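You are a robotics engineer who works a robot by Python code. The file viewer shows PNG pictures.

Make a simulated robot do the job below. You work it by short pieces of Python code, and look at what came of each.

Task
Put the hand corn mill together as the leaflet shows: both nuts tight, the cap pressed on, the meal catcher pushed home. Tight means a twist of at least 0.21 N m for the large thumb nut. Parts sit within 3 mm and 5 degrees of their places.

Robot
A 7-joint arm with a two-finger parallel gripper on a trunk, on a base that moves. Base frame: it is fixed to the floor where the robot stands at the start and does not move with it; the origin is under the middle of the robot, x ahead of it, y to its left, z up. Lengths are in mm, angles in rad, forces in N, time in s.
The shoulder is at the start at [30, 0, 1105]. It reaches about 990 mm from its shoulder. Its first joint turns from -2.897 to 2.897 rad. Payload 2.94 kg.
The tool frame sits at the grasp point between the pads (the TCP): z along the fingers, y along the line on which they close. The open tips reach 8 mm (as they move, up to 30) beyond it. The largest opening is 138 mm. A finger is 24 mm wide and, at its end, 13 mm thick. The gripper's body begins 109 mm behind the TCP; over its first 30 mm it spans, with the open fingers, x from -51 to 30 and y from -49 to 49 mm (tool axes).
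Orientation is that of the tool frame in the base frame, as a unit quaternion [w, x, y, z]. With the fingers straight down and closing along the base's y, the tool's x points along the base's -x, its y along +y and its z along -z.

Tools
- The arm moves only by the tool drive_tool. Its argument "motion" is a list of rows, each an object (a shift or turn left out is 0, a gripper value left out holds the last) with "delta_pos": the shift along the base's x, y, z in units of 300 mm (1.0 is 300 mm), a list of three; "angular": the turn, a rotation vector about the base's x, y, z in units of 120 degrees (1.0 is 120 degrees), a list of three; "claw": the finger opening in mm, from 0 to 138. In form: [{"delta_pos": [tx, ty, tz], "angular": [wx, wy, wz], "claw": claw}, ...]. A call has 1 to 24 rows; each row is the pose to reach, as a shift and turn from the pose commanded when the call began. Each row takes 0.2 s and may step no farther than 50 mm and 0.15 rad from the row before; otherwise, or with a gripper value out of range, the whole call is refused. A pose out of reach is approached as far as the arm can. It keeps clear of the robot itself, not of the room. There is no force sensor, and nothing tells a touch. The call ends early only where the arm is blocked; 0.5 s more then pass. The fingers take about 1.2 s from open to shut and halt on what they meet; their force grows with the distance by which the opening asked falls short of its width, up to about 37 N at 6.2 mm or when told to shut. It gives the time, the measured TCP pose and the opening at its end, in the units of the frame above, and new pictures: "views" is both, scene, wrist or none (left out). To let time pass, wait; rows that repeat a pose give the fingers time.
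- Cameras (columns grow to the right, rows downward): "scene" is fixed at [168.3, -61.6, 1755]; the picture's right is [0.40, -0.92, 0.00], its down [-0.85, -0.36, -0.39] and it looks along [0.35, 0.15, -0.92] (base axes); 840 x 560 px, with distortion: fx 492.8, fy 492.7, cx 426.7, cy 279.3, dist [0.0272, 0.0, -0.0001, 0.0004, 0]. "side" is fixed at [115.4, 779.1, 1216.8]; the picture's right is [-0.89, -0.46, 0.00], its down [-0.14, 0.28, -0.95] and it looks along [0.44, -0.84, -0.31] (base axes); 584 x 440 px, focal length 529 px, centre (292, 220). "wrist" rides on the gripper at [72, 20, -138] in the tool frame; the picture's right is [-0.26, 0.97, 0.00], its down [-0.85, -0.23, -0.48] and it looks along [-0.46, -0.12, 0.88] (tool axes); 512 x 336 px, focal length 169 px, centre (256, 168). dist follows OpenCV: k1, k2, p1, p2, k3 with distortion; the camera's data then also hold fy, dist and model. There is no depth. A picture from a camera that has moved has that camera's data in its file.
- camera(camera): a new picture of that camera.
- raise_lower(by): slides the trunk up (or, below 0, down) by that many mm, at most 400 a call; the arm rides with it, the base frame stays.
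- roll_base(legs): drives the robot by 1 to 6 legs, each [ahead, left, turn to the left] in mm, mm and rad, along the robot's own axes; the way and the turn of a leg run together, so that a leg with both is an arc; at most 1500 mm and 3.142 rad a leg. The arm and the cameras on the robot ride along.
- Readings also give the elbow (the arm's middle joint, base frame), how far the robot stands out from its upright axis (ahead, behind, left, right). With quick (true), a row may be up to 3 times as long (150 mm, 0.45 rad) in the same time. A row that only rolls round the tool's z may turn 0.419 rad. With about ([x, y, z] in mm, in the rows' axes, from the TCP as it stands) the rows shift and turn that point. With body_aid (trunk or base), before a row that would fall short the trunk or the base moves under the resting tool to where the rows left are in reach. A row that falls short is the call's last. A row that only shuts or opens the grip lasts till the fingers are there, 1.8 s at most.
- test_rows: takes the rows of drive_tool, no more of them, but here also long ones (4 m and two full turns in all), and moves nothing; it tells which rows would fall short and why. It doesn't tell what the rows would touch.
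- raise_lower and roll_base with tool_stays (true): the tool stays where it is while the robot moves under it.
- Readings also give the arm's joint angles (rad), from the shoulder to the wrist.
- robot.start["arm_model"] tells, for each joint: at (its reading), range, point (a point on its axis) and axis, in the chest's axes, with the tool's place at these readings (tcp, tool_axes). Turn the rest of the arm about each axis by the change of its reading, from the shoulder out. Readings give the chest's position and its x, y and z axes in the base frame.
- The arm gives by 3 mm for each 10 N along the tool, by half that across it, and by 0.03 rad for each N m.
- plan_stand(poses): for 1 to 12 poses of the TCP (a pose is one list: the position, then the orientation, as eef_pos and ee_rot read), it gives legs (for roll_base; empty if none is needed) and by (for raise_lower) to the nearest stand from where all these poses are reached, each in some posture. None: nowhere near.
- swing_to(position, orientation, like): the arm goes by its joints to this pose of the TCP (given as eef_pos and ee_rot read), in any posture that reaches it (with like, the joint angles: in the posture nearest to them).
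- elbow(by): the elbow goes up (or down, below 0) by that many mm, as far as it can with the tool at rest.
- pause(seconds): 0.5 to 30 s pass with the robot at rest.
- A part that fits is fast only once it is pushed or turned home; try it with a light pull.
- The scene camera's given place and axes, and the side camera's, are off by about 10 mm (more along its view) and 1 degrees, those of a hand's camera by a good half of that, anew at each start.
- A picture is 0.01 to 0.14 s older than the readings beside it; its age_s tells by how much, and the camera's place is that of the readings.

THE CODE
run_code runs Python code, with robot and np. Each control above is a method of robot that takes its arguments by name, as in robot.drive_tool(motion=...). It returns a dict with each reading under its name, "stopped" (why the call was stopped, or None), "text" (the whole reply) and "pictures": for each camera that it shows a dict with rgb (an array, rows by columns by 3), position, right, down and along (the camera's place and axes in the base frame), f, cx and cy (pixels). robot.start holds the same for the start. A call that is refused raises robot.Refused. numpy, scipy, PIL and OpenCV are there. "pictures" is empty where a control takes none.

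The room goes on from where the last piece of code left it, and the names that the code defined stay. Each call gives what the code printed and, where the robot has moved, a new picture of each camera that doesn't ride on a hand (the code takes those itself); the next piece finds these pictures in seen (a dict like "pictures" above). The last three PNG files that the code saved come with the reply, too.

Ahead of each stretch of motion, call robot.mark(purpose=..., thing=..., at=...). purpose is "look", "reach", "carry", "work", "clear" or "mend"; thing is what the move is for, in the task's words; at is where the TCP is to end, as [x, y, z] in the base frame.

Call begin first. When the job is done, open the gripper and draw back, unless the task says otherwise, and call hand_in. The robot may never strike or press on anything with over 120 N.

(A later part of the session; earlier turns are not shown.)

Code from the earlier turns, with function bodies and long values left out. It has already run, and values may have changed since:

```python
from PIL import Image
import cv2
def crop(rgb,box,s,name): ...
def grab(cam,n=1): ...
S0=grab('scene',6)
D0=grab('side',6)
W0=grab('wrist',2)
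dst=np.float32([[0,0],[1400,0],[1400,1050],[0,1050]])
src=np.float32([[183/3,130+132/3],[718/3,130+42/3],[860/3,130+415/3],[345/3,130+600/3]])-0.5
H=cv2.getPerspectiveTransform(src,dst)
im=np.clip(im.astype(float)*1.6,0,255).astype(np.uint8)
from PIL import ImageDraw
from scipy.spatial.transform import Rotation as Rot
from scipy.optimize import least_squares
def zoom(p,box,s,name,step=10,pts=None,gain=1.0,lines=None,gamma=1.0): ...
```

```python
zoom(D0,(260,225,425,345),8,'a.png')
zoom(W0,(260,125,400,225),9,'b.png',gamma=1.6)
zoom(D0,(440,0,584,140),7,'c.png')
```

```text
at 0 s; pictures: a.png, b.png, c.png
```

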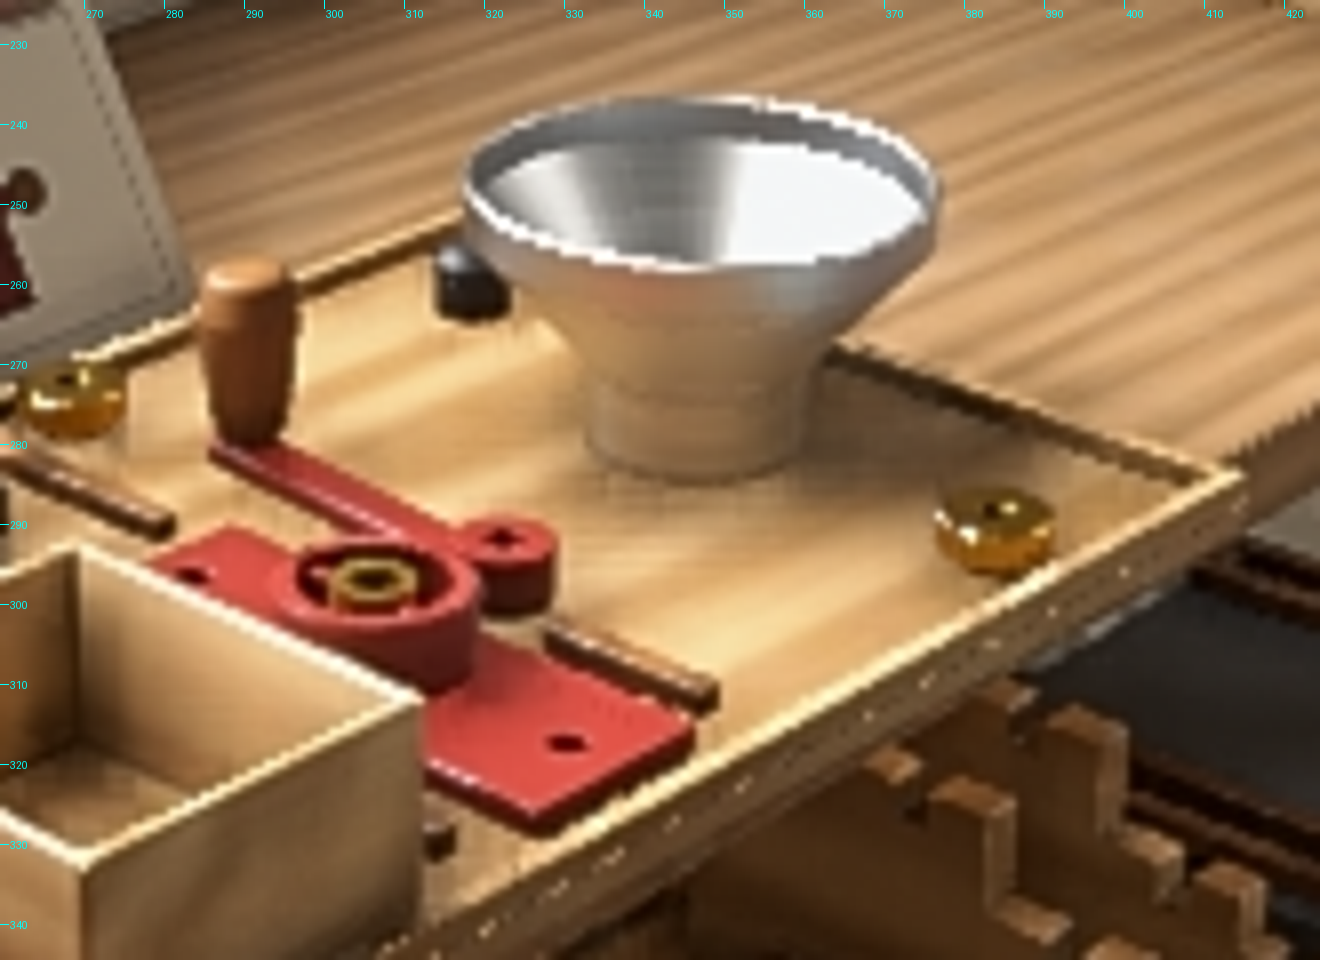

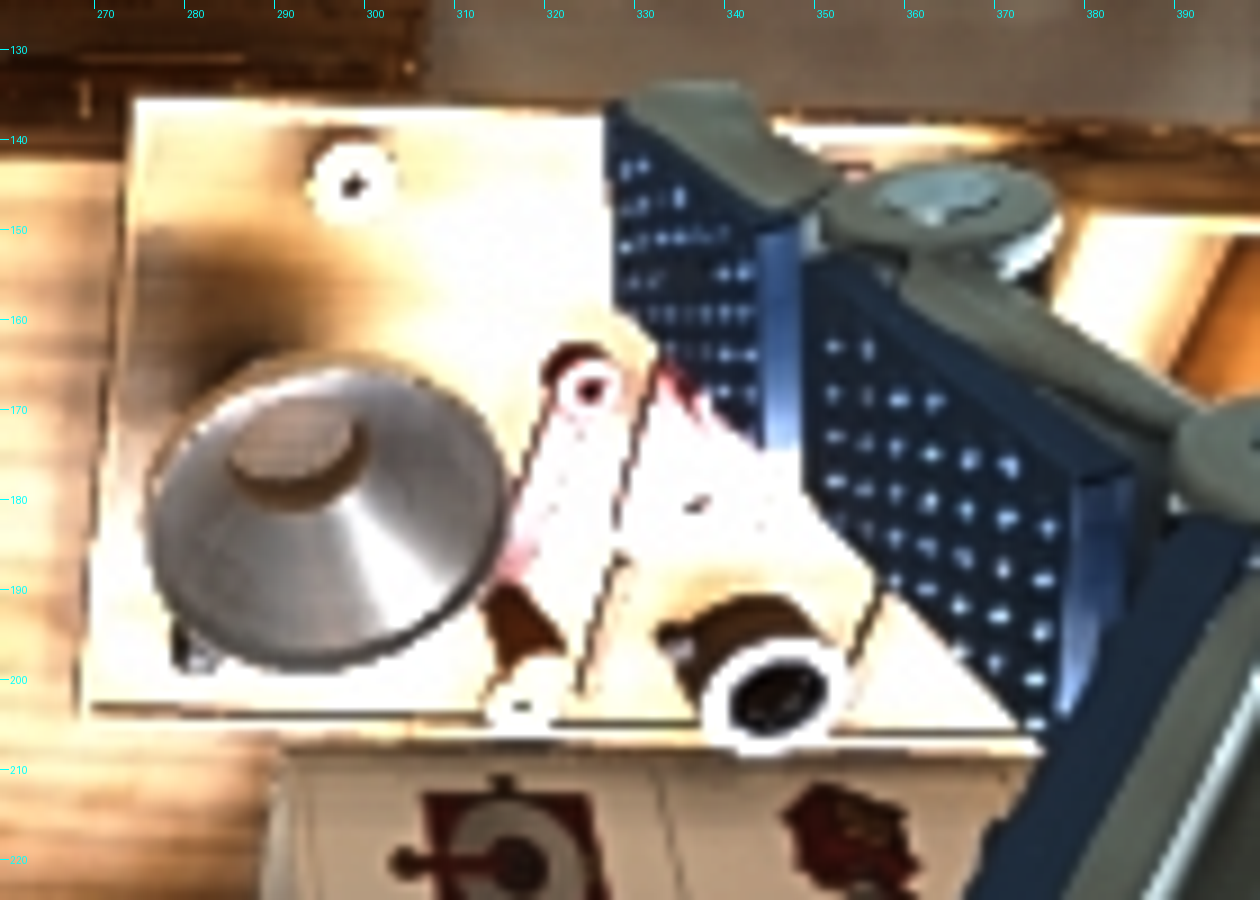

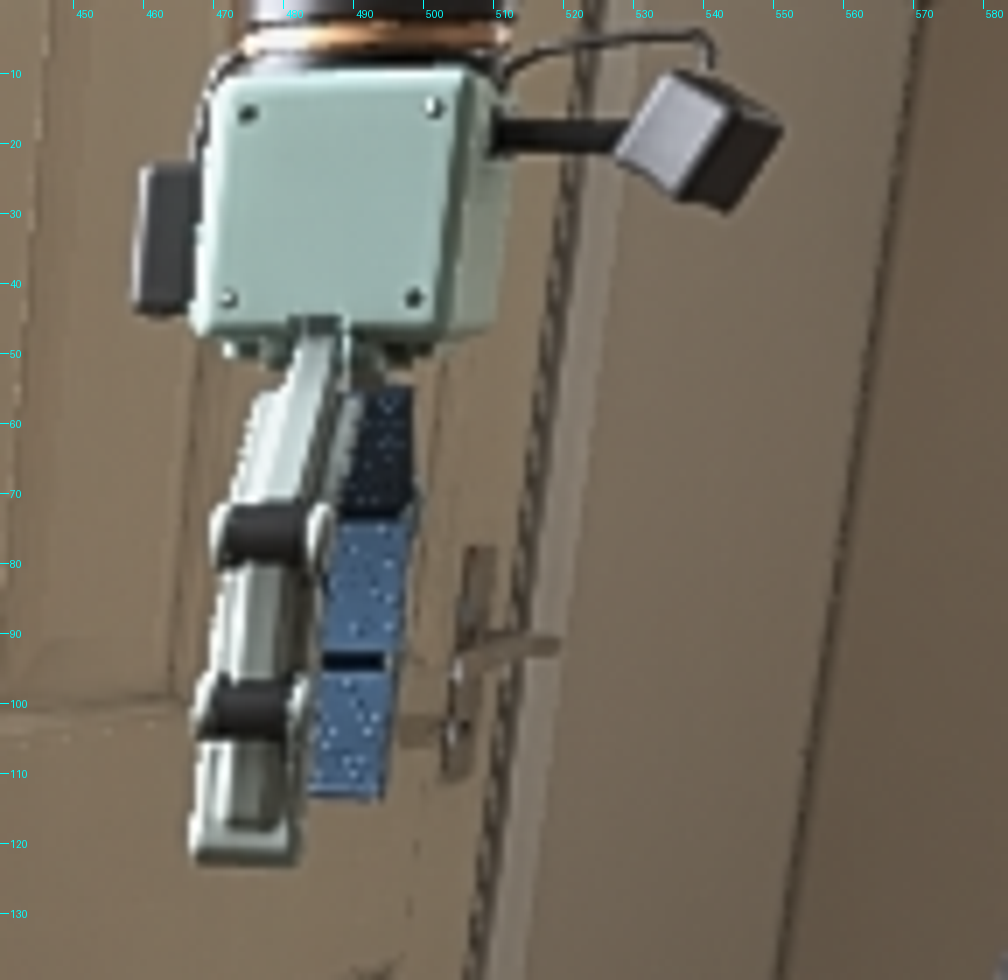

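```python
def uz(b,s,X,Y): return np.array([X/s+b[0]-.5,Y/s+b[1]-.5])
def q2R(q): return Rot.from_quat([q[1],q[2],q[3],q[0]]).as_matrix()
def R2q(R):
    q=Rot.from_matrix(R).as_quat(); return [q[3],q[0],q[1],q[2]]
def camR(p):
    R=np.array([p['right'],p['down'],p['along']]).T
    U,_,V=np.linalg.svd(R); return U@V
CAL={'scene':np.zeros(6),'side':np.zeros(6),'wrist':np.zeros(6)}
def kind(p): return 'scene' if p['rgb'].shape[1]==840 else 'side' if p['rgb'].shape[1]==584 else 'wrist'
def campose(p,cal=None):
    c=(cal or CAL)[kind(p)]; R=camR(p); t=np.array(p['position'],float)
    return R@Rot.from_rotvec(c[3:]).as_matrix(), t+R@c[:3]
def proj(p,X,cal=None):
    R,t=campose(p,cal); Y=(np.array(X,float)-t)@R
    x=Y[...,0]/Y[...,2]; y=Y[...,1]/Y[...,2]
    if 'dist' in p:
        k1,k2,p1,p2,k3=p['dist']; r2=x*x+y*y; g=1+k1*r2+k2*r2*r2
        x,y=x*g+2*p1*x*y+p2*(r2+2*x*x), y*g+p1*(r2+2*y*y)+2*p2*x*y
    return np.stack([p['f']*x+p['cx']-.5,p.get('fy',p['f'])*y+p['cy']-.5],-1)
def ray(p,uv,cal=None):
    R,t=campose(p,cal); uv=np.array(uv,float)
    x=(uv[...,0]+.5-p['cx'])/p['f']; y=(uv[...,1]+.5-p['cy'])/p.get('fy',p['f'])
    if 'dist' in p:
        k1,k2,p1,p2,k3=p['dist']; x0,y0=x,y
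        for i in range(8):
            r2=x*x+y*y; g=1+k1*r2+k2*r2*r2
            x,y=(x0-2*p1*x*y-p2*(r2+2*x*x))/g,(y0-p1*(r2+2*y*y)-2*p2*x*y)/g
    d=np.stack([x,y,np.ones_like(x)],-1)@R.T
    return t,d/np.linalg.norm(d,axis=-1,keepdims=True)
def onz(p,uv,z,cal=None):
    t,d=ray(p,uv,cal); return t+d*((z-t[2])/d[...,2])[...,None]
def tri(obs,cal=None):
    A=np.zeros((3,3));b=np.zeros(3)
    for p,uv in obs:
        t,d=ray(p,uv,cal); M=np.eye(3)-np.outer(d,d); A+=M;b+=M@t
    return np.linalg.solve(A,b)
PIC={'S0':S0,'D0':D0,'W0':W0}
OBS=[]
def add(pic,b,s,d,sig=0.5):
    for k,v in d.items(): OBS.append((k,pic,uz(b,s,*v),sig))
add('S0',(320,115),10,dict(tFL=(73,460),tBL=(450,103),tBR=(966,474),tFR=(594,841),studL=(278,152),studR=(713,468),bFL=(130,703),bFR=(612,1062)))
add('D0',(10,260),7,dict(tBL=(54,399),tFL=(292,609),tFR=(979,338),studL=(198,232),studR=(752,57),bFL=(372,1020),bFR=(1024,706)))
add('W0',(400,140),10,dict(tFR=(441,577),tFL=(932,585),tBL=(692,869),tBR=(246,859),studL=(965,862),studR=(562,860),shaft0=(175,972)))
add('S0',(355,175),8,dict(shaft0=(740,90),trFL=(62,890),dBL=(492,626),dBR=(765,846),dFR=(490,1150),dFL=(210,905)))
add('D0',(150,215),7,dict(shaft0=(236,82),trFL=(726,1122),dBL=(545,668),dFL=(843,833),dFR=(1142,681),dBR=(836,544),ring0=(650,462)))
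add('S0',(425,235),6,dict(trBR=(1089,543),trFR=(629,1158),nutA=(492,935),nutB=(634,259),crank0=(396,574),brB=(357,373),brF=(141,624),brC=(256,480),ring0=(403,131),cap0=(921,542),knob0=(610,350),brFL=(49,607),brFR=(175,712),brBR=(444,396)))
add('D0',(260,225),8,dict(trFR=(1246,474),nutA=(995,510),nutB=(69,381),crank0=(505,538),brB=(191,576),brF=(566,743),brC=(373,579),knob0=(247,275),brFL=(535,818),brFR=(696,729),brBR=(229,524),cap0=(468,258)))
add('W0',(260,125),9,dict(trFR=(133,97),nutA=(352,185),crank0=(591,390),ring0=(778,697),nutB=(521,706)))
add('W0',(260,125),9,dict(trBR=(78,728)),1.0)
KNOWN={}
KNOWN['f0R']=np.array([254.9,-245.6-69,1092.7]); add('D0',(440,0),7,dict(f0R=(347,797)),1.0)
KNOWN['f0L']=np.array([254.9,-245.6+80,1092.7]); add('D0',(440,0),7,dict(f0L=(245,863)),1.5)
SAMEZ=[['tFL','tBL','tBR','tFR'],['studL','studR'],['trFL','trFR','trBR'],['dBL','dBR','dFR','dFL'],['nutA','nutB'],['brB','brF','brFL','brFR','brBR'],['bFL','bFR']]
PT={}
def BA(verbose=True,extra=None):
    names=sorted({o[0] for o in OBS if o[0] not in KNOWN and sum(1 for q in OBS if q[0]==o[0])>1})
    x0=np.concatenate([CAL['scene'],CAL['side'],CAL['wrist']]+[tri([(PIC[o[1]],o[2]) for o in OBS if o[0]==n]) for n in names])
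    use=[o for o in OBS if o[0] in names or o[0] in KNOWN]
    bypic={}
    for o in use: bypic.setdefault(o[1],[]).append(o)
    def un(x):
        cal={'scene':x[:6],'side':x[6:12],'wrist':x[12:18]}
        pts=dict(KNOWN); pts.update({n:x[18+3*i:21+3*i] for i,n in enumerate(names)}); return cal,pts
    def f(x):
        cal,pts=un(x); r=[]
        for k,os_ in bypic.items():
            r.append(((proj(PIC[k],[pts[o[0]] for o in os_],cal)-[o[2] for o in os_])/np.array([o[3] for o in os_])[:,None]).ravel())
        r.append(x[:6]/[7,7,12,.012,.012,.012]); r.append(x[6:12]/[7,7,12,.012,.012,.012]); r.append(x[12:18]/[4,4,6,.007,.007,.007])
        for g in SAMEZ:
            z=np.array([pts[n][2] for n in g if n in pts]); r.append((z-z.mean())/0.3)
        if extra: r.append(extra(cal,pts))
        return np.concatenate(r)
    s=least_squares(f,x0,loss='soft_l1',f_scale=2.0,x_scale='jac')
    cal,pts=un(s.x); CAL.update(cal); PT.update(pts)
    if verbose:
        C=np.linalg.inv(s.jac.T@s.jac); sd=np.sqrt(np.diag(C))
        for k in cal: print(k,np.round(cal[k][:3],1),np.round(np.degrees(cal[k][3:]),2))
        print('sd wrist',sd[12:15].round(1),np.degrees(sd[15:18]).round(2))
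        for i,n in enumerate(names): print(n,pts[n].round(1),sd[18+3*i:21+3*i].round(1),[(o[1],(proj(PIC[o[1]],pts[n])-o[2]).round(1).tolist()) for o in use if o[0]==n and np.abs(proj(PIC[o[1]],pts[n])-o[2]).max()>0.7])
        for n in KNOWN: print(n,[(o[1],(proj(PIC[o[1]],pts[n])-o[2]).round(1).tolist()) for o in use if o[0]==n])
np.set_printoptions(suppress=True,linewidth=160)
BA()
```

```text
scene [ 2.2 -5.  24. ] [-0.67  0.41 -0.42]
side [ 1.  -2.5 -5.8] [-0.09 -0.1   0.27]
wrist [-0.7  0.9 -6.5] [-0.08  0.2   0.08]
sd wrist [3.7 2.9 3.5] [0.28 0.26 0.25]
bFL [679.4 386.5 748.6] [5.9 7.  4.7] []
bFR [638.9 242.9 748.6] [5.3 5.9 4.7] []
brB [561.2 -37.  752.3] [4.2 4.6 4.4] []
brBR [566.2 -67.7 752.3] [4.3 4.6 4.4] []
brC [503.1 -19.6 773.1] [3.7 4.5 4.3] []
brF [446.2  -2.2 752.3] [3.2 4.4 4.4] []
brFL [439.3  29.7 752.3] [3.2 4.5 4.4] []
brFR [423.  -23.7 752.2] [3.  4.3 4.4] []
cap0 [ 578.4 -235.7  760.7] [4.5 5.1 4.7] []
crank0 [494.6 -75.1 761.6] [3.6 4.4 4.4] []
dBL [578.  128.1 797.9] [4.4 5.  4. ] []
dBR [549.2  38.7 797.9] [4.1 4.6 4. ] []
dFL [476.9 161.7 797.9] [3.6 5.  4. ] []
dFR [447.  70. 798.] [3.2 4.5 4. ] []
knob0 [ 585.1 -113.   799.7] [4.4 4.6 4.2] []
nutA [ 393.8 -146.9  759.9] [2.7 4.3 4.4] []
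nutB [ 638.4 -111.8  759.9] [5.  4.7 4.4] []
ring0 [643.6 -19.1 777.5] [5.  4.7 4.4] []
shaft0 [678.1 105.9 924.3] [5.2 5.  3.1] []
studL [738.  354.5 893.2] [6.2 6.8 3.5] []
studR [704.1 239.  893.2] [5.6 5.8 3.4] []
tBL [799.7 352.  839.7] [6.9 6.9 3.9] []
tBR [757.6 207.3 839.6] [6.3 5.8 3.9] []
tFL [683.8 385.4 839.6] [5.8 6.9 3.9] []
tFR [642.7 241.2 839.5] [5.1 5.8 3.9] []
trBR [ 604.7 -290.2  752.6] [4.8 5.4 4.4] []
trFL [479.  210.1 752.6] [3.8 5.3 4.4] []
trFR [ 347.2 -211.4  752.6] [2.4 4.5 4.4] []
f0R [('D0', [-0.6, -0.3])]
f0L [('D0', [0.9, 0.0])]
at 0 s; pictures: none, as the robot has not moved
```

```python
def onv(p,uv,xy):
    # point on the vertical line through xy nearest to the ray; gives z and lateral offset
    t,d=ray(p,uv); h=d[:2]; s=((np.array(xy[:2])-t[:2])@h)/(h@h); X=t+s*d
    n=np.array([h[1],-h[0]])/np.linalg.norm(h)
    return round(X[2],1), round((X[:2]-xy[:2])@n,1)
sh=PT['shaft0']
for n,v in dict(top=(236,82),sqtop=(240,129),sqbot=(244,199),L=(233,300),R=(277,300),conetop=(268,542),ctL=(234,545),ctR=(307,540),cbL=(202,640),cbR=(356,635),holderL=(225,725),holderR=(346,720),sqL=(223,160),sqR=(265,160),pinL=(224,100),pinR=(251,100)).items():
    print(n,onv(D0,uz((150,215),7,*v),sh))
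print('ring');
for n,v in dict(L=(546,465),R=(752,462),inL=(580,463),inR=(722,461),botL=(552,570),botR=(756,562)).items(): print(n,onv(D0,uz((150,215),7,*v),PT['ring0']))
C=(PT['studL']+PT['studR'])/2; print(C,np.mean([PT[k] for k in['tFL','tBL','tBR','tFR']],0),np.linalg.norm(PT['studL']-PT['studR']))
for n,v in dict(L=(324,343),R=(698,272),inL=(362,335),inR=(657,278),bush=(533,358)).items(): print('seat',n,onv(D0,uz((10,260),7,*v),C))
for n,v in dict(top=(198,232),posttop=(215,330),pL=(166,338),pR=(263,322),sL=(186,280),sR=(226,280),bot=(236,466)).items(): print('post',n,onv(D0,uz((10,260),7,*v),PT['studL']))
print('bush',tri([(S0,uz((320,115),10,517,462)),(D0,uz((10,260),7,533,358))]))
print('table corner',tri([(S0,(286,214)),(W0,uz((400,140),10,917,66))]))
for uv in [(286,214),(360,277),(570,440)]: print(onz(S0,uv,740))
a=PT['studL']-PT['studR']; print(np.degrees(np.arctan2(a[1],a[0]))-90)
a=PT['tFL']-PT['tFR']+PT['tBL']-PT['tBR']; print(np.degrees(np.arctan2(a[1],a[0]))-90)
a=PT['tBL']-PT['tFL']+PT['tBR']-PT['tFR']; print(np.degrees(np.arctan2(a[1],a[0])))
def Rz(a): return Rot.from_euler('z',a,degrees=True).as_matrix()
R0=np.diag([-1.,1,-1])
def down(yaw): return Rz(yaw)@R0
poses=[list(p)+R2q(down(-16)) for p in [(721,297,880),(721,297,1120),(738,354,900),(578,-236,775),(394,-147,775),(678,106,930),(643,-19,790)]]
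r=robot.plan_stand(poses=poses); print(r['text'])
```

```text
top (np.float64(924.4), np.float64(-0.1))
sqtop (np.float64(912.0), np.float64(-0.0))
sqbot (np.float64(893.5), np.float64(-0.3))
L (np.float64(866.8), np.float64(-4.8))
R (np.float64(865.8), np.float64(6.0))
conetop (np.float64(799.3), np.float64(-0.6))
ctL (np.float64(799.5), np.float64(-9.2))
ctR (np.float64(798.9), np.float64(9.2))
cbL (np.float64(773.7), np.float64(-19.1))
cbR (np.float64(770.6), np.float64(20.0))
holderL (np.float64(748.4), np.float64(-15.0))
holderR (np.float64(746.1), np.float64(16.0))
sqL (np.float64(904.3), np.float64(-4.7))
sqR (np.float64(903.4), np.float64(5.5))
pinL (np.float64(919.9), np.float64(-3.4))
pinR (np.float64(919.4), np.float64(3.2))
ring
L (np.float64(778.3), np.float64(-29.2))
R (np.float64(776.2), np.float64(28.9))
inL (np.float64(778.2), np.float64(-19.6))
inR (np.float64(776.7), np.float64(20.4))
botL (np.float64(745.5), np.float64(-28.9))
botR (np.float64(744.8), np.float64(29.2))
[721.09295753 296.71666399 893.23147806] [720.98064782 296.44553278 839.5860695 ] 120.40270276264945
seat L (np.float64(854.6), np.float64(-37.4))
seat R (np.float64(855.5), np.float64(37.7))
seat inL (np.float64(854.6), np.float64(-30.0))
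seat inR (np.float64(855.4), np.float64(29.3))
seat bush (np.float64(841.5), np.float64(2.4))
post top (np.float64(893.4), np.float64(0.0))
post posttop (np.float64(871.6), np.float64(0.0))
post pL (np.float64(872.1), np.float64(-8.9))
post pR (np.float64(871.3), np.float64(8.9))
post sL (np.float64(883.7), np.float64(-3.6))
post sR (np.float64(882.0), np.float64(3.5))
post bot (np.float64(840.8), np.float64(-0.4))
bush [719.10200168 295.81118929 842.3341403 ]
table corner [570.8427881  452.26478989 738.17093239]
[571.38386279 450.88472027 740.        ]
[499.81845968 227.22239828 740.        ]
[ 359.11499017 -292.11107616  740.        ]
-16.350976966821747
-16.071852490993564
-16.273505569388107
legs: [[150.0, 150.0, 0.0]]
by: 100.0
at 0 s; pictures: scene, side
```

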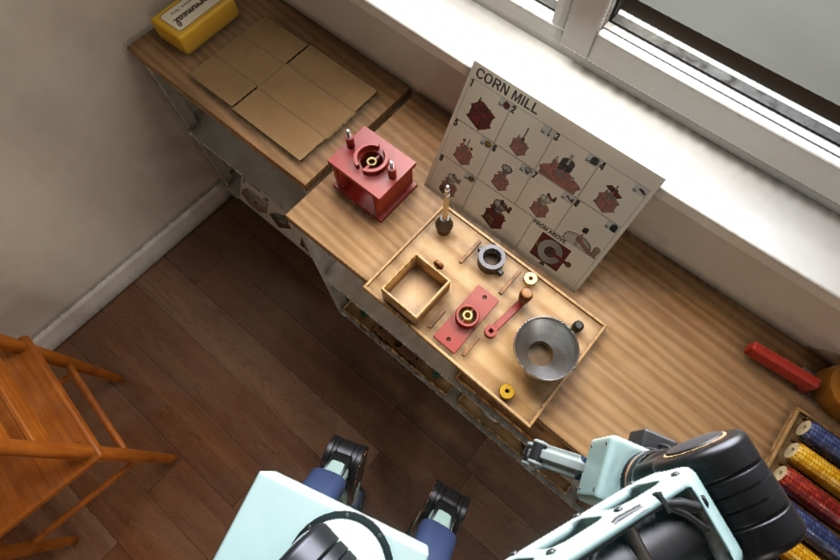

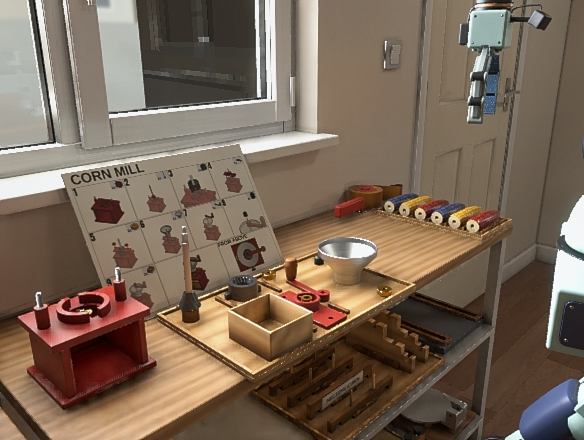

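```python
un=np.array([np.cos(np.radians(-17)),np.sin(np.radians(-17)),0]); vn=np.array([-un[1],un[0],0])
for n,uv,z in [('chairfoot',(175,458),0),('chairfoot2',(122,378),0),('seat',(100,455),450),('wall',(232,195),0),('shelf foot',(345,325),0),('wheelL',(345,440),100),('wheelR',(450,485),100)]:
    X=onz(S0,uv,z); print(n,X.round(),round(X@un),round(X@vn), 'dist to new stand',np.linalg.norm(X[:2]-[155,230]).round())
for uv in [(463/2.5,266/2.5),(910/2.5,276/2.5)]:
    for z in (0,100): X=onz(W0,uv,z); print(z,X.round(),round(X@un),round(X@vn))
print('leaflet',[ (tri([(S0,a),(D0,b)]).round()) for a,b in [((474.2,60.2),(60.5,173.5)),((665,179),(238.8,143.5))]], onz(S0,(424,184),740), onz(S0,(574,292),740))
AM=robot.start['arm_model']
def FK(q,allp=False):
    T=np.eye(4); pts=[]
    for i in range(7):
        a=np.array(AM['axis'][i]); a/=np.linalg.norm(a); p=np.array(AM['point'][i])
        pts.append((T@np.r_[p,1])[:3])
        R=Rot.from_rotvec(a*(q[i]-AM['at'][i])).as_matrix(); M=np.eye(4); M[:3,:3]=R; M[:3,3]=p-R@p; T=T@M
    E=np.eye(4); E[:3,:3]=np.array(AM['tool_axes']).T; E[:3,3]=AM['tcp']
    return (T@E,pts) if allp else T@E
print(robot.start['text'])
```

```text
chairfoot [-79. 706.   0.] -282 652 dist to new stand 530.0
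chairfoot2 [  68. 1022.    0.] -234 997 dist to new stand 796.0
seat [-75. 675. 450.] -269 624 dist to new stand 501.0
wall [ 850. 1070.    0.] 499 1272 dist to new stand 1090.0
shelf foot [545. 405.   0.] 402 547 dist to new stand 427.0
wheelL [189. 207. 100.] 120 253 dist to new stand 41.0
wheelR [ 201. -146.  100.] 235 -81 dist to new stand 379.0
0 [ 235. -746.    0.] 443 -645
100 [ 231. -705.  100.] 426 -606
0 [592. 464.   0.] 430 616
100 [558. 408. 100.] 415 554
leaflet [array([ 913.,  151., 1002.]), array([ 795., -252., 1001.])] [772.93010139 194.64698573 740.        ] [ 654.06094363 -210.07800855  740.        ]
time: 0.0
eef_pos: [254.9, -245.6, 1100.7]
ee_rot: [0.001, 0.0, 1.0, 0.0]
gripper_width: 138.1
joint angles: [0.33, -0.126, -0.457, 2.049, -0.059, 1.206, -0.763]
elbow: [11.3, -9.4, 1464.3]
trunk travel left (down, up): [-325.0, 129.0]
robot x, y, heading: [-1.5, 0.2, -0.001]
stands out: [306.0, 283.0, 283.0, 338.0]
chest position: [0.6, -0.4, 1104.8]
chest axes: [[1.0, 0.0, 0.0], [0.0, 1.0, 0.0], [0.0, 0.0, 1.0]]
at 0 s; pictures: none, as the robot has not moved
```

```python
robot.mark(purpose="reach",thing="shaft with the cone burr",at=[406,-15,1101])
r=robot.roll_base(legs=[[150,230,0]]); print(r['text'])
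ST=r
S1=grab('scene',4); D1=grab('side',4); W1=grab('wrist',3)
for p in (S1,D1,W1): print({a:b for a,b in p.items() if a!='rgb'})
zoom(W1,(0,0,512,336),2.5,'c.png',step=20)
```

```text
time: 2.7
eef_pos: [405.7, -17.0, 1100.3]
ee_rot: [0.001, 0.0, 1.0, 0.0]
gripper_width: 138.1
joint angles: [0.33, -0.126, -0.457, 2.049, -0.059, 1.206, -0.763]
elbow: [162.3, 218.5, 1468.5]
trunk travel left (down, up): [-325.0, 129.0]
robot x, y, heading: [153.6, 232.7, -0.002]
stands out: [306.0, 283.0, 283.0, 338.0]
chest position: [150.1, 229.4, 1104.2]
chest axes: [[1.0, 0.0, 0.0002], [0.0, 1.0, 0.0002], [-0.0002, -0.0002, 1.0]]
{'position': array([ 168.3,  -61.6, 1755. ]), 'right': array([ 0.3955, -0.9185,  0.    ]), 'down': array([-0.8476, -0.3649, -0.3853]), 'along': array([ 0.3539,  0.1524, -0.9228]), 'f': 492.8, 'cx': 426.7, 'cy': 279.3, 'fy': 492.7, 'dist': array([ 0.0272,  0.    , -0.0001,  0.0004,  0.    ]), 'model': 'radial', 'age_s': 0.038}
{'position': array([ 115.4,  779.1, 1216.8]), 'right': array([-0.8865, -0.4627,  0.    ]), 'down': array([-0.1447,  0.2773, -0.9498]), 'along': array([ 0.4394, -0.842 , -0.3128]), 'f': 528.6, 'cx': 292.0, 'cy': 220.0, 'age_s': 0.033}
{'position': array([ 333.1,    3.2, 1237.9]), 'right': array([ 0.2624,  0.965 , -0.0006]), 'down': array([ 0.8495, -0.2307,  0.4744]), 'along': array([ 0.4577, -0.1249, -0.8803]), 'f': 169.1, 'cx': 256.0, 'cy': 168.0, 'age_s': 0.044}
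at 3 s; pictures: scene, side, c.png
```

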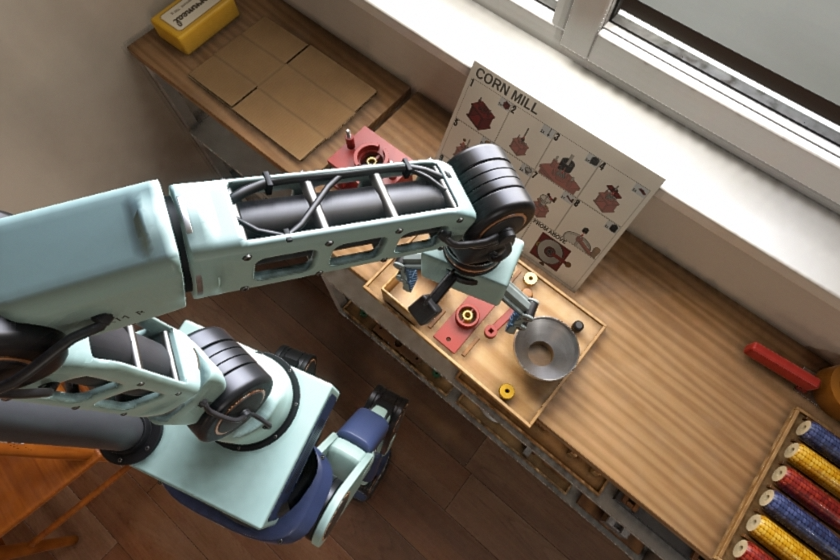

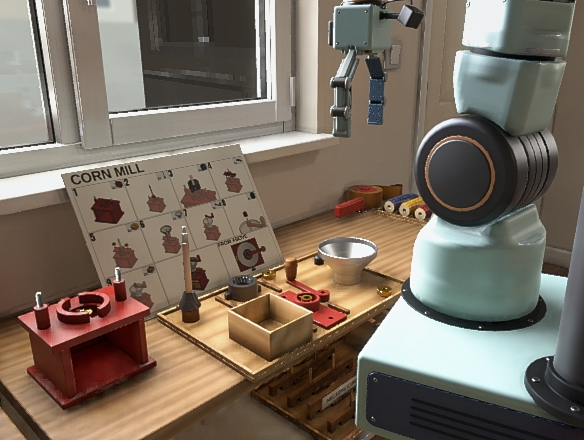

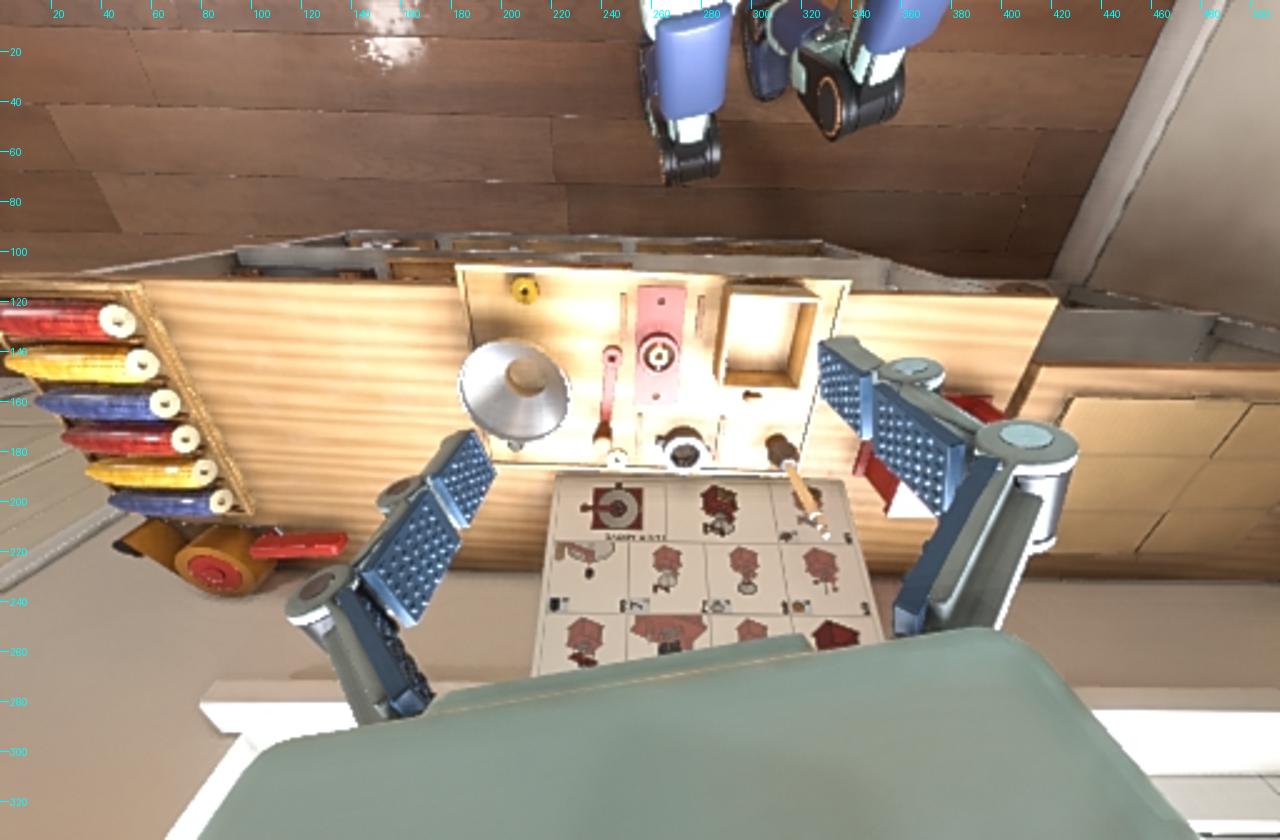

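```python
zoom(W1,(175,95,350,225),7.5,'a.png',gamma=1.5)
zoom(D1,(320,0,430,145),7.5,'b.png')
zoom(S1,(385,230,545,345),8,'c.png')
for n in ['nutA','brF','brC','brB','crank0','shaft0','ring0','trFR','trFL']: print(n,((proj(W1,PT[n])-[175,95]+.5)*7.5).round())
```

```text
nutA [260. 167.]
brF [669. 197.]
brC [663. 362.]
brB [654. 480.]
crank0 [523. 368.]
shaft0 [1167.  899.]
ring0 [742. 659.]
trFR [52. 85.]
trFL [1240.  132.]
at 3 s; pictures: a.png, b.png, c.png
```

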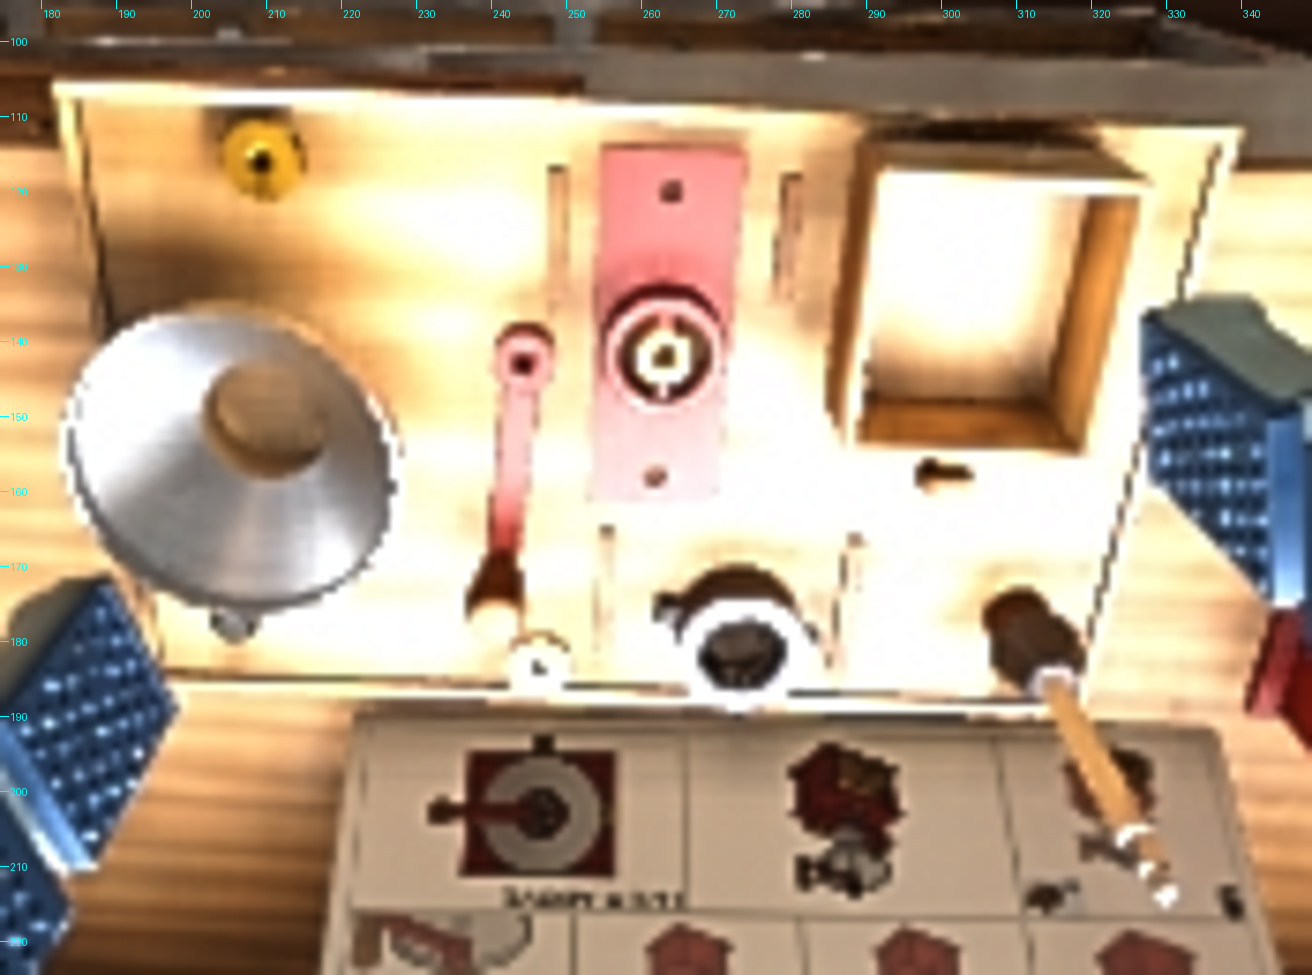

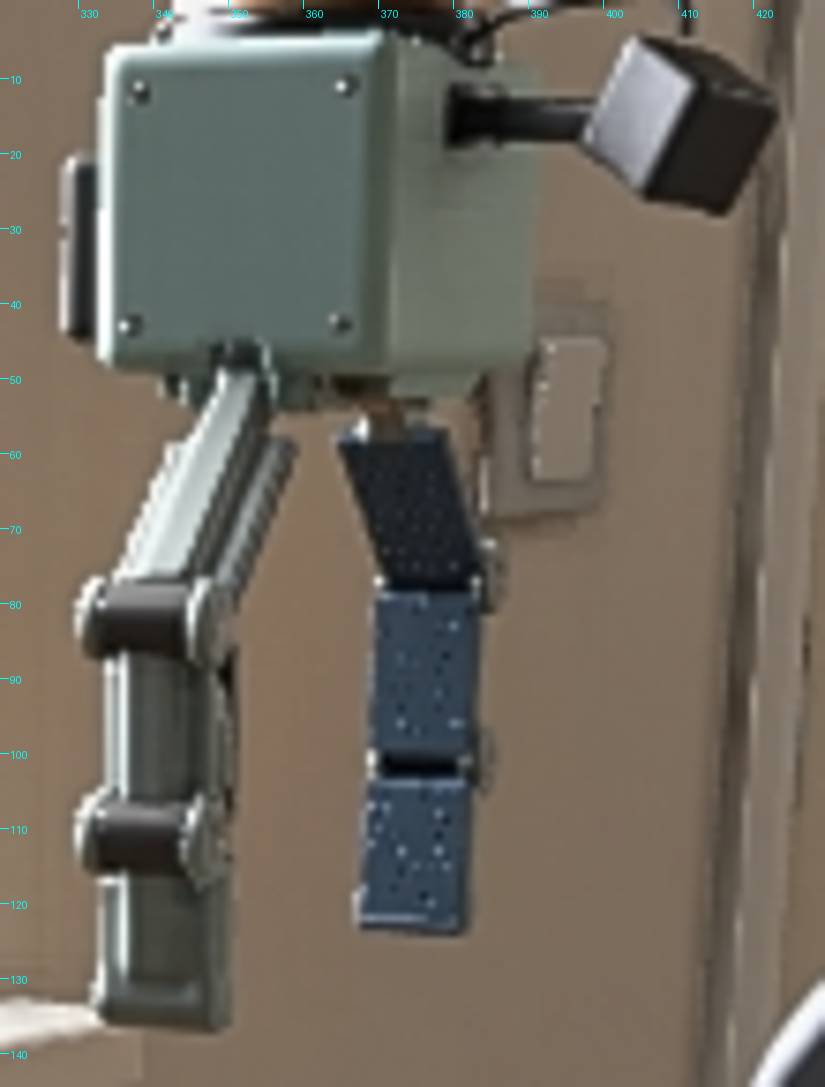

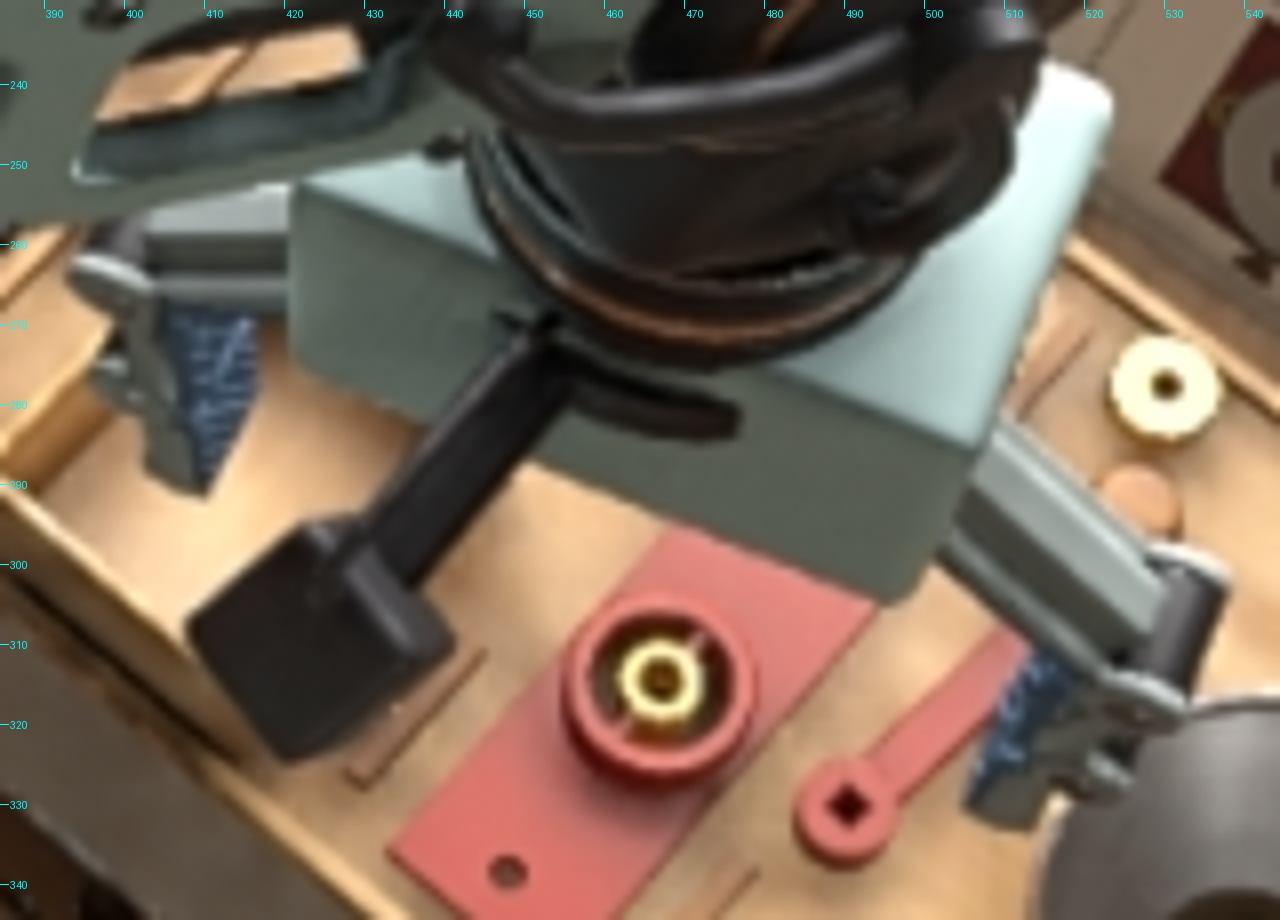

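```python
PIC.update(S1=S1,D1=D1,W1=W1)
RC=camR(dict(right=[-0.26,0.97,0],down=[-0.85,-0.23,-0.48],along=[-0.46,-0.12,0.88]))
def toolT(r): return q2R(r['ee_rot']),np.array(r['eef_pos'],float)
def tp(r,x): R,t=toolT(r); return np.array(x,float)@R.T+t
add('W1',(175,95),7.5,dict(nutA=(261,161),brF=(672,192),brC=(665,356),brB=(655,477),crank0=(522,362),shaft0=(1165,893),ring0=(742,655),trFR=(52,82),trFL=(1243,129),nutB=(540,667),brFR=(601,147),brFL=(749,150),dFL=(1152,177)))
for n,x in dict(Pp=(11.5,69,8),Pm=(-11.5,69,8),Mp=(11.5,-69,8),Mm=(-11.5,-69,8)).items(): KNOWN['f1'+n]=tp(ST,x)
add('W1',(175,95),7.5,dict(f1Pp=(1144,312),f1Pm=(1149,480),f1Mp=(107,575),f1Mm=(179,707)),1.0)
add('D1',(320,0),7.5,dict(f1Mp=(466,934),f1Mm=(357,928)),0.8)
add('S1',(385,230),8,dict(f1Pp=(207,498),f1Mp=(962,806)),0.8)
BA()
print('tool-frame estimates')
R,t=toolT(ST)
def ontool(p,uv,r,ax,val):
    R,t=toolT(r); o,d=ray(p,uv); o=(o-t)@R; d=d@R; return (o+d*(val-o[ax])/d[ax]).round(1)
for n,v,ax,val in [('pad2 top',(420,778),1,-69),('pad1 bot',(422,757),1,-69),('pad1 top',(427,592),1,-69),('knuckle1',(205,618),0,14),('knuckle2',(203,833),0,14),('pivot',(238,365),0,0),('body bottom',(230,372),1,49),('palm',(320,410),0,0),('palm2',(430,395),0,22)]:
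    print(n,ontool(D1,uz((320,0),7.5,*v),ST,ax,val))
```

```text
scene [ 0.6 -5.5 25.8] [-0.86  0.48 -0.6 ]
side [ 5.7 -2.5 -2.7] [-0.11 -0.24  0.11]
wrist [-2.8 -0.2 -5.7] [-0.14  0.28 -0.17]
sd wrist [0.7 0.9 1. ] [0.21 0.15 0.11]
bFL [674.8 384.6 748.5] [2.4 2.2 2.2] []
bFR [635.  241.4 748.5] [2.1 1.9 2.1] []
brB [558.4 -37.6 752.9] [1.7 1.5 1.7] []
brBR [563.4 -68.2 752.9] [1.8 1.6 1.7] []
brC [500.2 -20.2 773.7] [1.5 1.4 1.9] []
brF [443.7  -3.1 753. ] [1.4 1.3 1.7] []
brFL [436.5  28.7 752.9] [1.4 1.3 1.7] []
brFR [420.6 -24.7 752.9] [1.4 1.3 1.7] []
cap0 [ 576.3 -235.8  761. ] [2.  2.  2.3] []
crank0 [492.1 -76.  761.9] [1.5 1.4 1.8] []
dBL [574.6 127.1 798.1] [1.7 1.6 1.6] []
dBR [546.2  37.9 798.2] [1.6 1.5 1.6] []
dFL [473.4 160.  798.1] [1.4 1.4 1.6] [('W1', [0.5, 0.7])]
dFR [444.3  68.8 798.2] [1.4 1.4 1.6] []
knob0 [ 582.5 -113.2  800. ] [1.7 1.6 2. ] []
nutA [ 392.  -147.8  760.3] [1.3 1.3 1.7] []
nutB [ 635.5 -111.9  760.2] [1.9 1.6 1.7] []
ring0 [640.6 -19.6 777.5] [1.8 1.5 2. ] []
shaft0 [674.6 105.3 923.6] [1.6 1.3 1.6] []
studL [733.3 353.2 892.7] [2.3 2.  1.8] []
studR [700.1 238.  892.7] [2.  1.7 1.8] []
tBL [794.7 350.7 839.3] [2.6 2.2 1.9] []
tBR [753.4 206.5 839.2] [2.4 1.9 1.9] []
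tFL [679.2 383.7 839.2] [2.2 2.1 1.9] []
tFR [638.9 239.9 839.2] [1.9 1.7 1.8] []
trBR [ 602.6 -290.2  753.1] [2.3 2.1 1.7] [('W0', [0.1, -0.8])]
trFL [475.7 208.4 753.1] [1.6 1.5 1.7] []
trFR [ 345.9 -212.5  753.1] [1.4 1.5 1.7] []
f0R [('D0', [-0.7, -0.4])]
f0L [('D0', [0.4, -0.1])]
f1Pp [('W1', [-0.8, 0.6]), ('S1', [0.3, -0.4])]
f1Pm [('W1', [0.1, -0.0])]
f1Mp [('W1', [0.1, -0.8]), ('D1', [-0.8, -0.3]), ('S1', [-0.7, 0.1])]
f1Mm [('W1', [-0.2, -0.5]), ('D1', [0.8, -0.4])]
tool-frame estimates
pad2 top [  0.3 -69.  -25.4]
pad1 bot [  0.5 -69.  -30. ]
pad1 top [ -0.1 -69.  -65.6]
knuckle1 [ 14.   95.8 -70.3]
knuckle2 [ 14.   93.5 -31.2]
pivot [   0.    48.2 -114.1]
body bottom [  -1.3   49.  -112.8]
palm [   0.     2.7 -105.1]
palm2 [  22.    -0.5 -108.1]
at 3 s; pictures: none, as the robot has not moved
```

```python
from scipy.spatial.transform import Slerp
from scipy.ndimage import gaussian_filter1d
def Ry(a): return Rot.from_euler('y',a,degrees=True).as_matrix()
def Rx(a): return Rot.from_euler('x',a,degrees=True).as_matrix()
CMD={'p':np.array(ST['eef_pos'],float),'R':down(np.degrees(-0.002)),'w':138.0}
LOG=[]
def mkrows(poses):
    rows=[]
    for p,R,w in poses:
        rows.append(dict(delta_pos=((np.array(p)-CMD['p'])/300).tolist(),angular=(Rot.from_matrix(R@CMD['R'].T).as_rotvec()/np.radians(120)).tolist(),claw=float(np.clip(w,0,138))))
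    return rows
def send(poses,quiet=False):
    global ST
    i=0
    while i<len(poses):
        # a chunk: at most 24 rows and under 170 degrees from its start
        j=i
        while j<len(poses) and j-i<24 and Rot.from_matrix(poses[j][1]@CMD['R'].T).magnitude()<np.radians(176): j+=1
        ch=poses[i:j]
        r=robot.drive_tool(motion=mkrows(ch)); ST=r; LOG.append(r)
        if r['stopped']:
            print('STOPPED',r['text']); CMD.update(p=np.array(r['eef_pos'],float),R=q2R(r['ee_rot']),w=ch[-1][2]); return r
        CMD.update(p=np.array(ch[-1][0],float),R=ch[-1][1],w=ch[-1][2]); i=j
    if not quiet: rep()
    return r
def rep():
    R,t=toolT(ST); print('t',ST['time'],'pos',t,'err',(t-CMD['p']).round(1),'rot err deg',np.degrees(Rot.from_matrix(R@CMD['R'].T).as_rotvec()).round(2),'w',ST['gripper_width'],'q',ST['joint angles'])
def path(wps,v=42,wr=0.13,rnd=25,vend=0.3):
    # wps: list of (p,R,w) ; None holds the last. Rounded corners, eased ends
    K=[(CMD['p'],CMD['R'],CMD['w'])]
    for p,R,w in wps:
        K.append((K[-1][0] if p is None else np.array(p,float),K[-1][1] if R is None else R,K[-1][2] if w is None else w))
    s=[0]
    for a,b in zip(K,K[1:]): s.append(s[-1]+max(np.linalg.norm(b[0]-a[0])/v,Rot.from_matrix(b[1]@a[1].T).magnitude()/wr,1e-3))
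    s=np.array(s); N=2000; g=np.linspace(0,s[-1],N)
    P=np.stack([np.interp(g,s,[k[0][i] for k in K]) for i in range(3)],1)
    Wd=np.interp(g,s,[k[2] for k in K])
    if len(K)>2 and rnd>0:
        sg=min(rnd/v/2/(s[-1]/N),N/8); m=int(4*sg)+1
        Pe=np.concatenate([2*P[0]-P[m:0:-1],P,2*P[-1]-P[-2:-m-2:-1]]); P=gaussian_filter1d(Pe,sg,axis=0)[m:-m]
    sl=Slerp(s,Rot.from_matrix([k[1] for k in K]))
    for n in range(1,400):
        sp=np.minimum(1,np.minimum(0.45+0.35*np.arange(n),vend+0.3*np.arange(n)[::-1]))
        if sp.sum()>=s[-1]: break
    ss=np.minimum(np.cumsum(sp)/sp.sum()*s[-1],s[-1])
    out=[(np.array([np.interp(x,g,P[:,i]) for i in range(3)]),sl(x).as_matrix(),float(np.interp(x,g,Wd))) for x in ss]
    out[-1]=K[-1]
    return out
def go(wps,**k): return send(path(wps,**k))
def test(poses):
    for i in range(0,len(poses),24): print(robot.test_rows(motion=mkrows(poses[i:i+24]))['text'])
def grip(w): return send([(CMD['p'],CMD['R'],w)])
STATE={}
def snap(n,cams='SDW'):
    STATE[n]=ST
    for c in cams:
        PIC[c+str(n)]=grab({'S':'scene','D':'side','W':'wrist'}[c],3); globals()[c+str(n)]=PIC[c+str(n)]
sh=PT['shaft0']
tgt=[sh[0],sh[1],975]
ps=path([([sh[0]-20,sh[1]-8,1030],down(-17),45),(tgt,None,40)]); print(len(ps)); test(ps)
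robot.mark(purpose="reach",thing="shaft with the cone burr",at=[float(x) for x in tgt])
send(ps); snap(2)
zoom(W2,(0,0,512,336),2.5,'c.png',step=20)
```

```text
11
every row is in reach
t 5.4 pos [674.9 105.5 977. ] err [0.3 0.2 2. ] rot err deg [0.15 0.21 0.2 ] w 39.7 q [0.08, 0.487, -0.22, 1.662, 0.12, 1.009, -0.045]
at 5 s; pictures: scene, side, c.png
```

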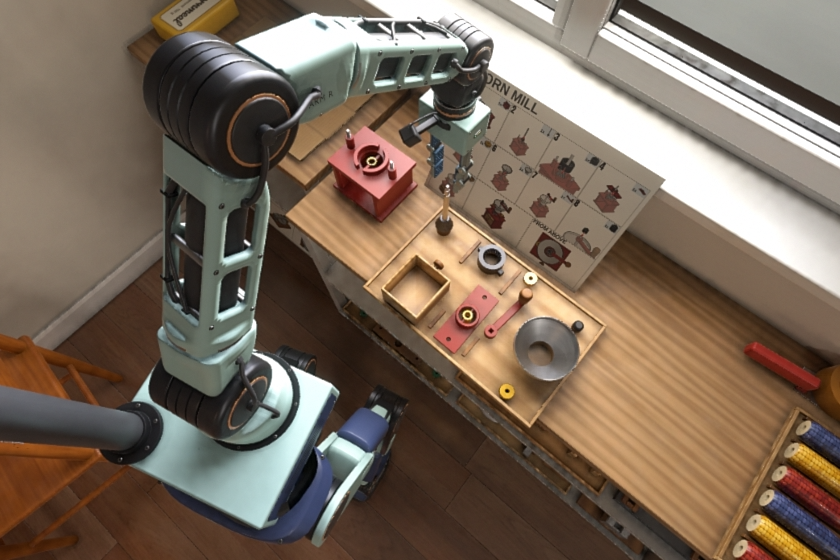

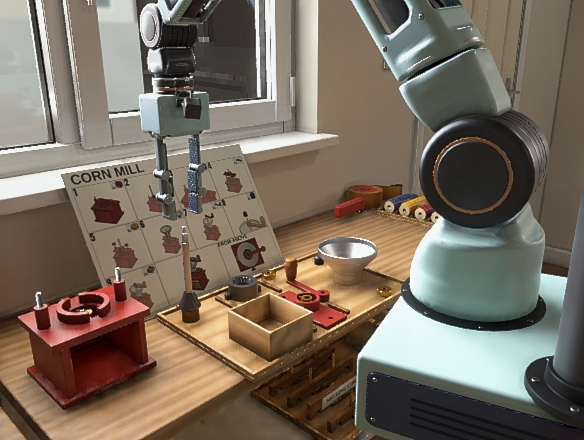

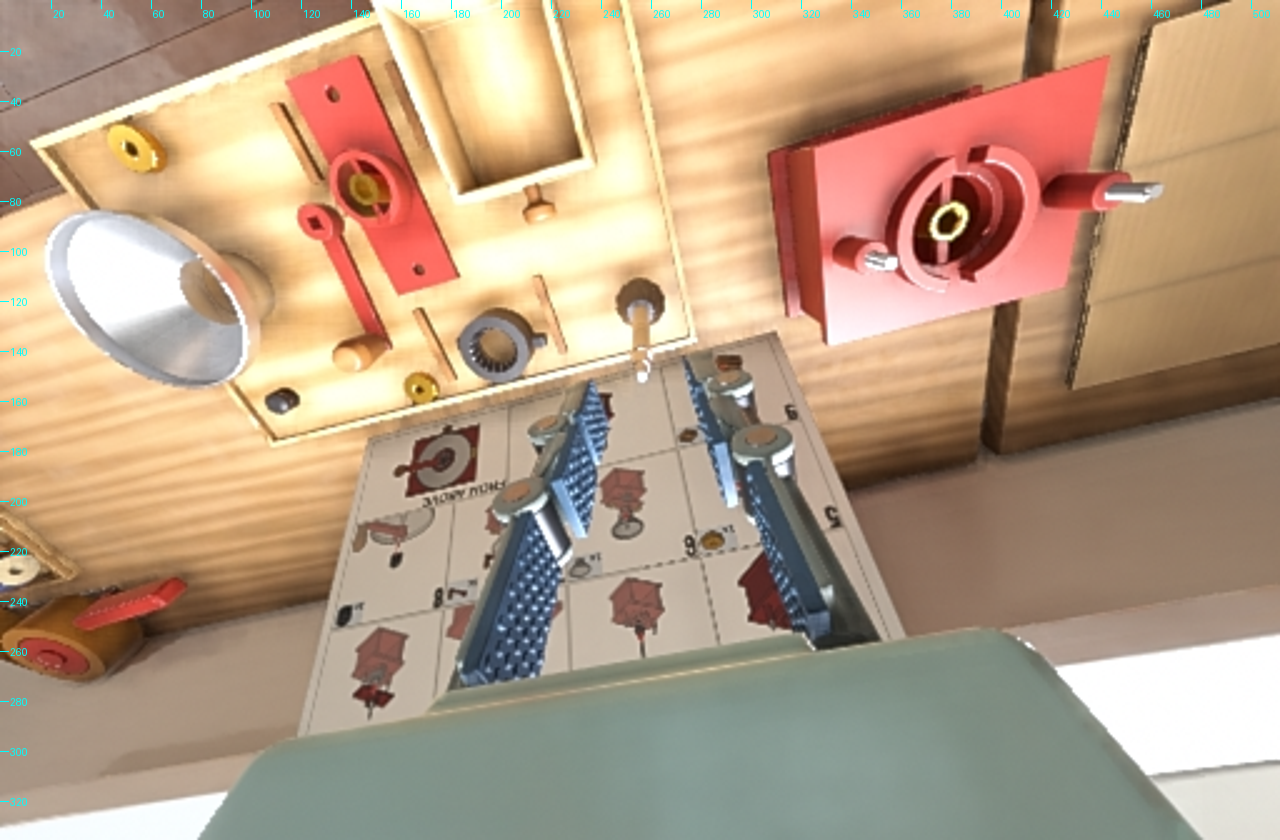

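```python
zoom(W2,(295,15,475,145),7,'a.png')
zoom(W2,(150,55,300,205),8,'b.png')
zoom(D2,(135,120,225,260),8,'c.png')
for n in ['tFL','tFR','tBR','tBL','studL','studR']: print(n,((proj(W2,PT[n])-[295,15]+.5)*7).round())
for n in ['shaft0','ring0','nutB','brB','dBL','dBR']: print(n,((proj(W2,PT[n])-[150,55]+.5)*8).round())
```

```text
tFL [1043.   31.]
tFR [215. 299.]
tBR [252. 857.]
tBL [919. 685.]
studL [1175.  415.]
studR [435. 619.]
shaft0 [858. 746.]
ring0 [379. 670.]
nutB [140. 798.]
brB [141. 413.]
dBL [686.  68.]
dBR [259. 195.]
at 5 s; pictures: a.png, b.png, c.png
```

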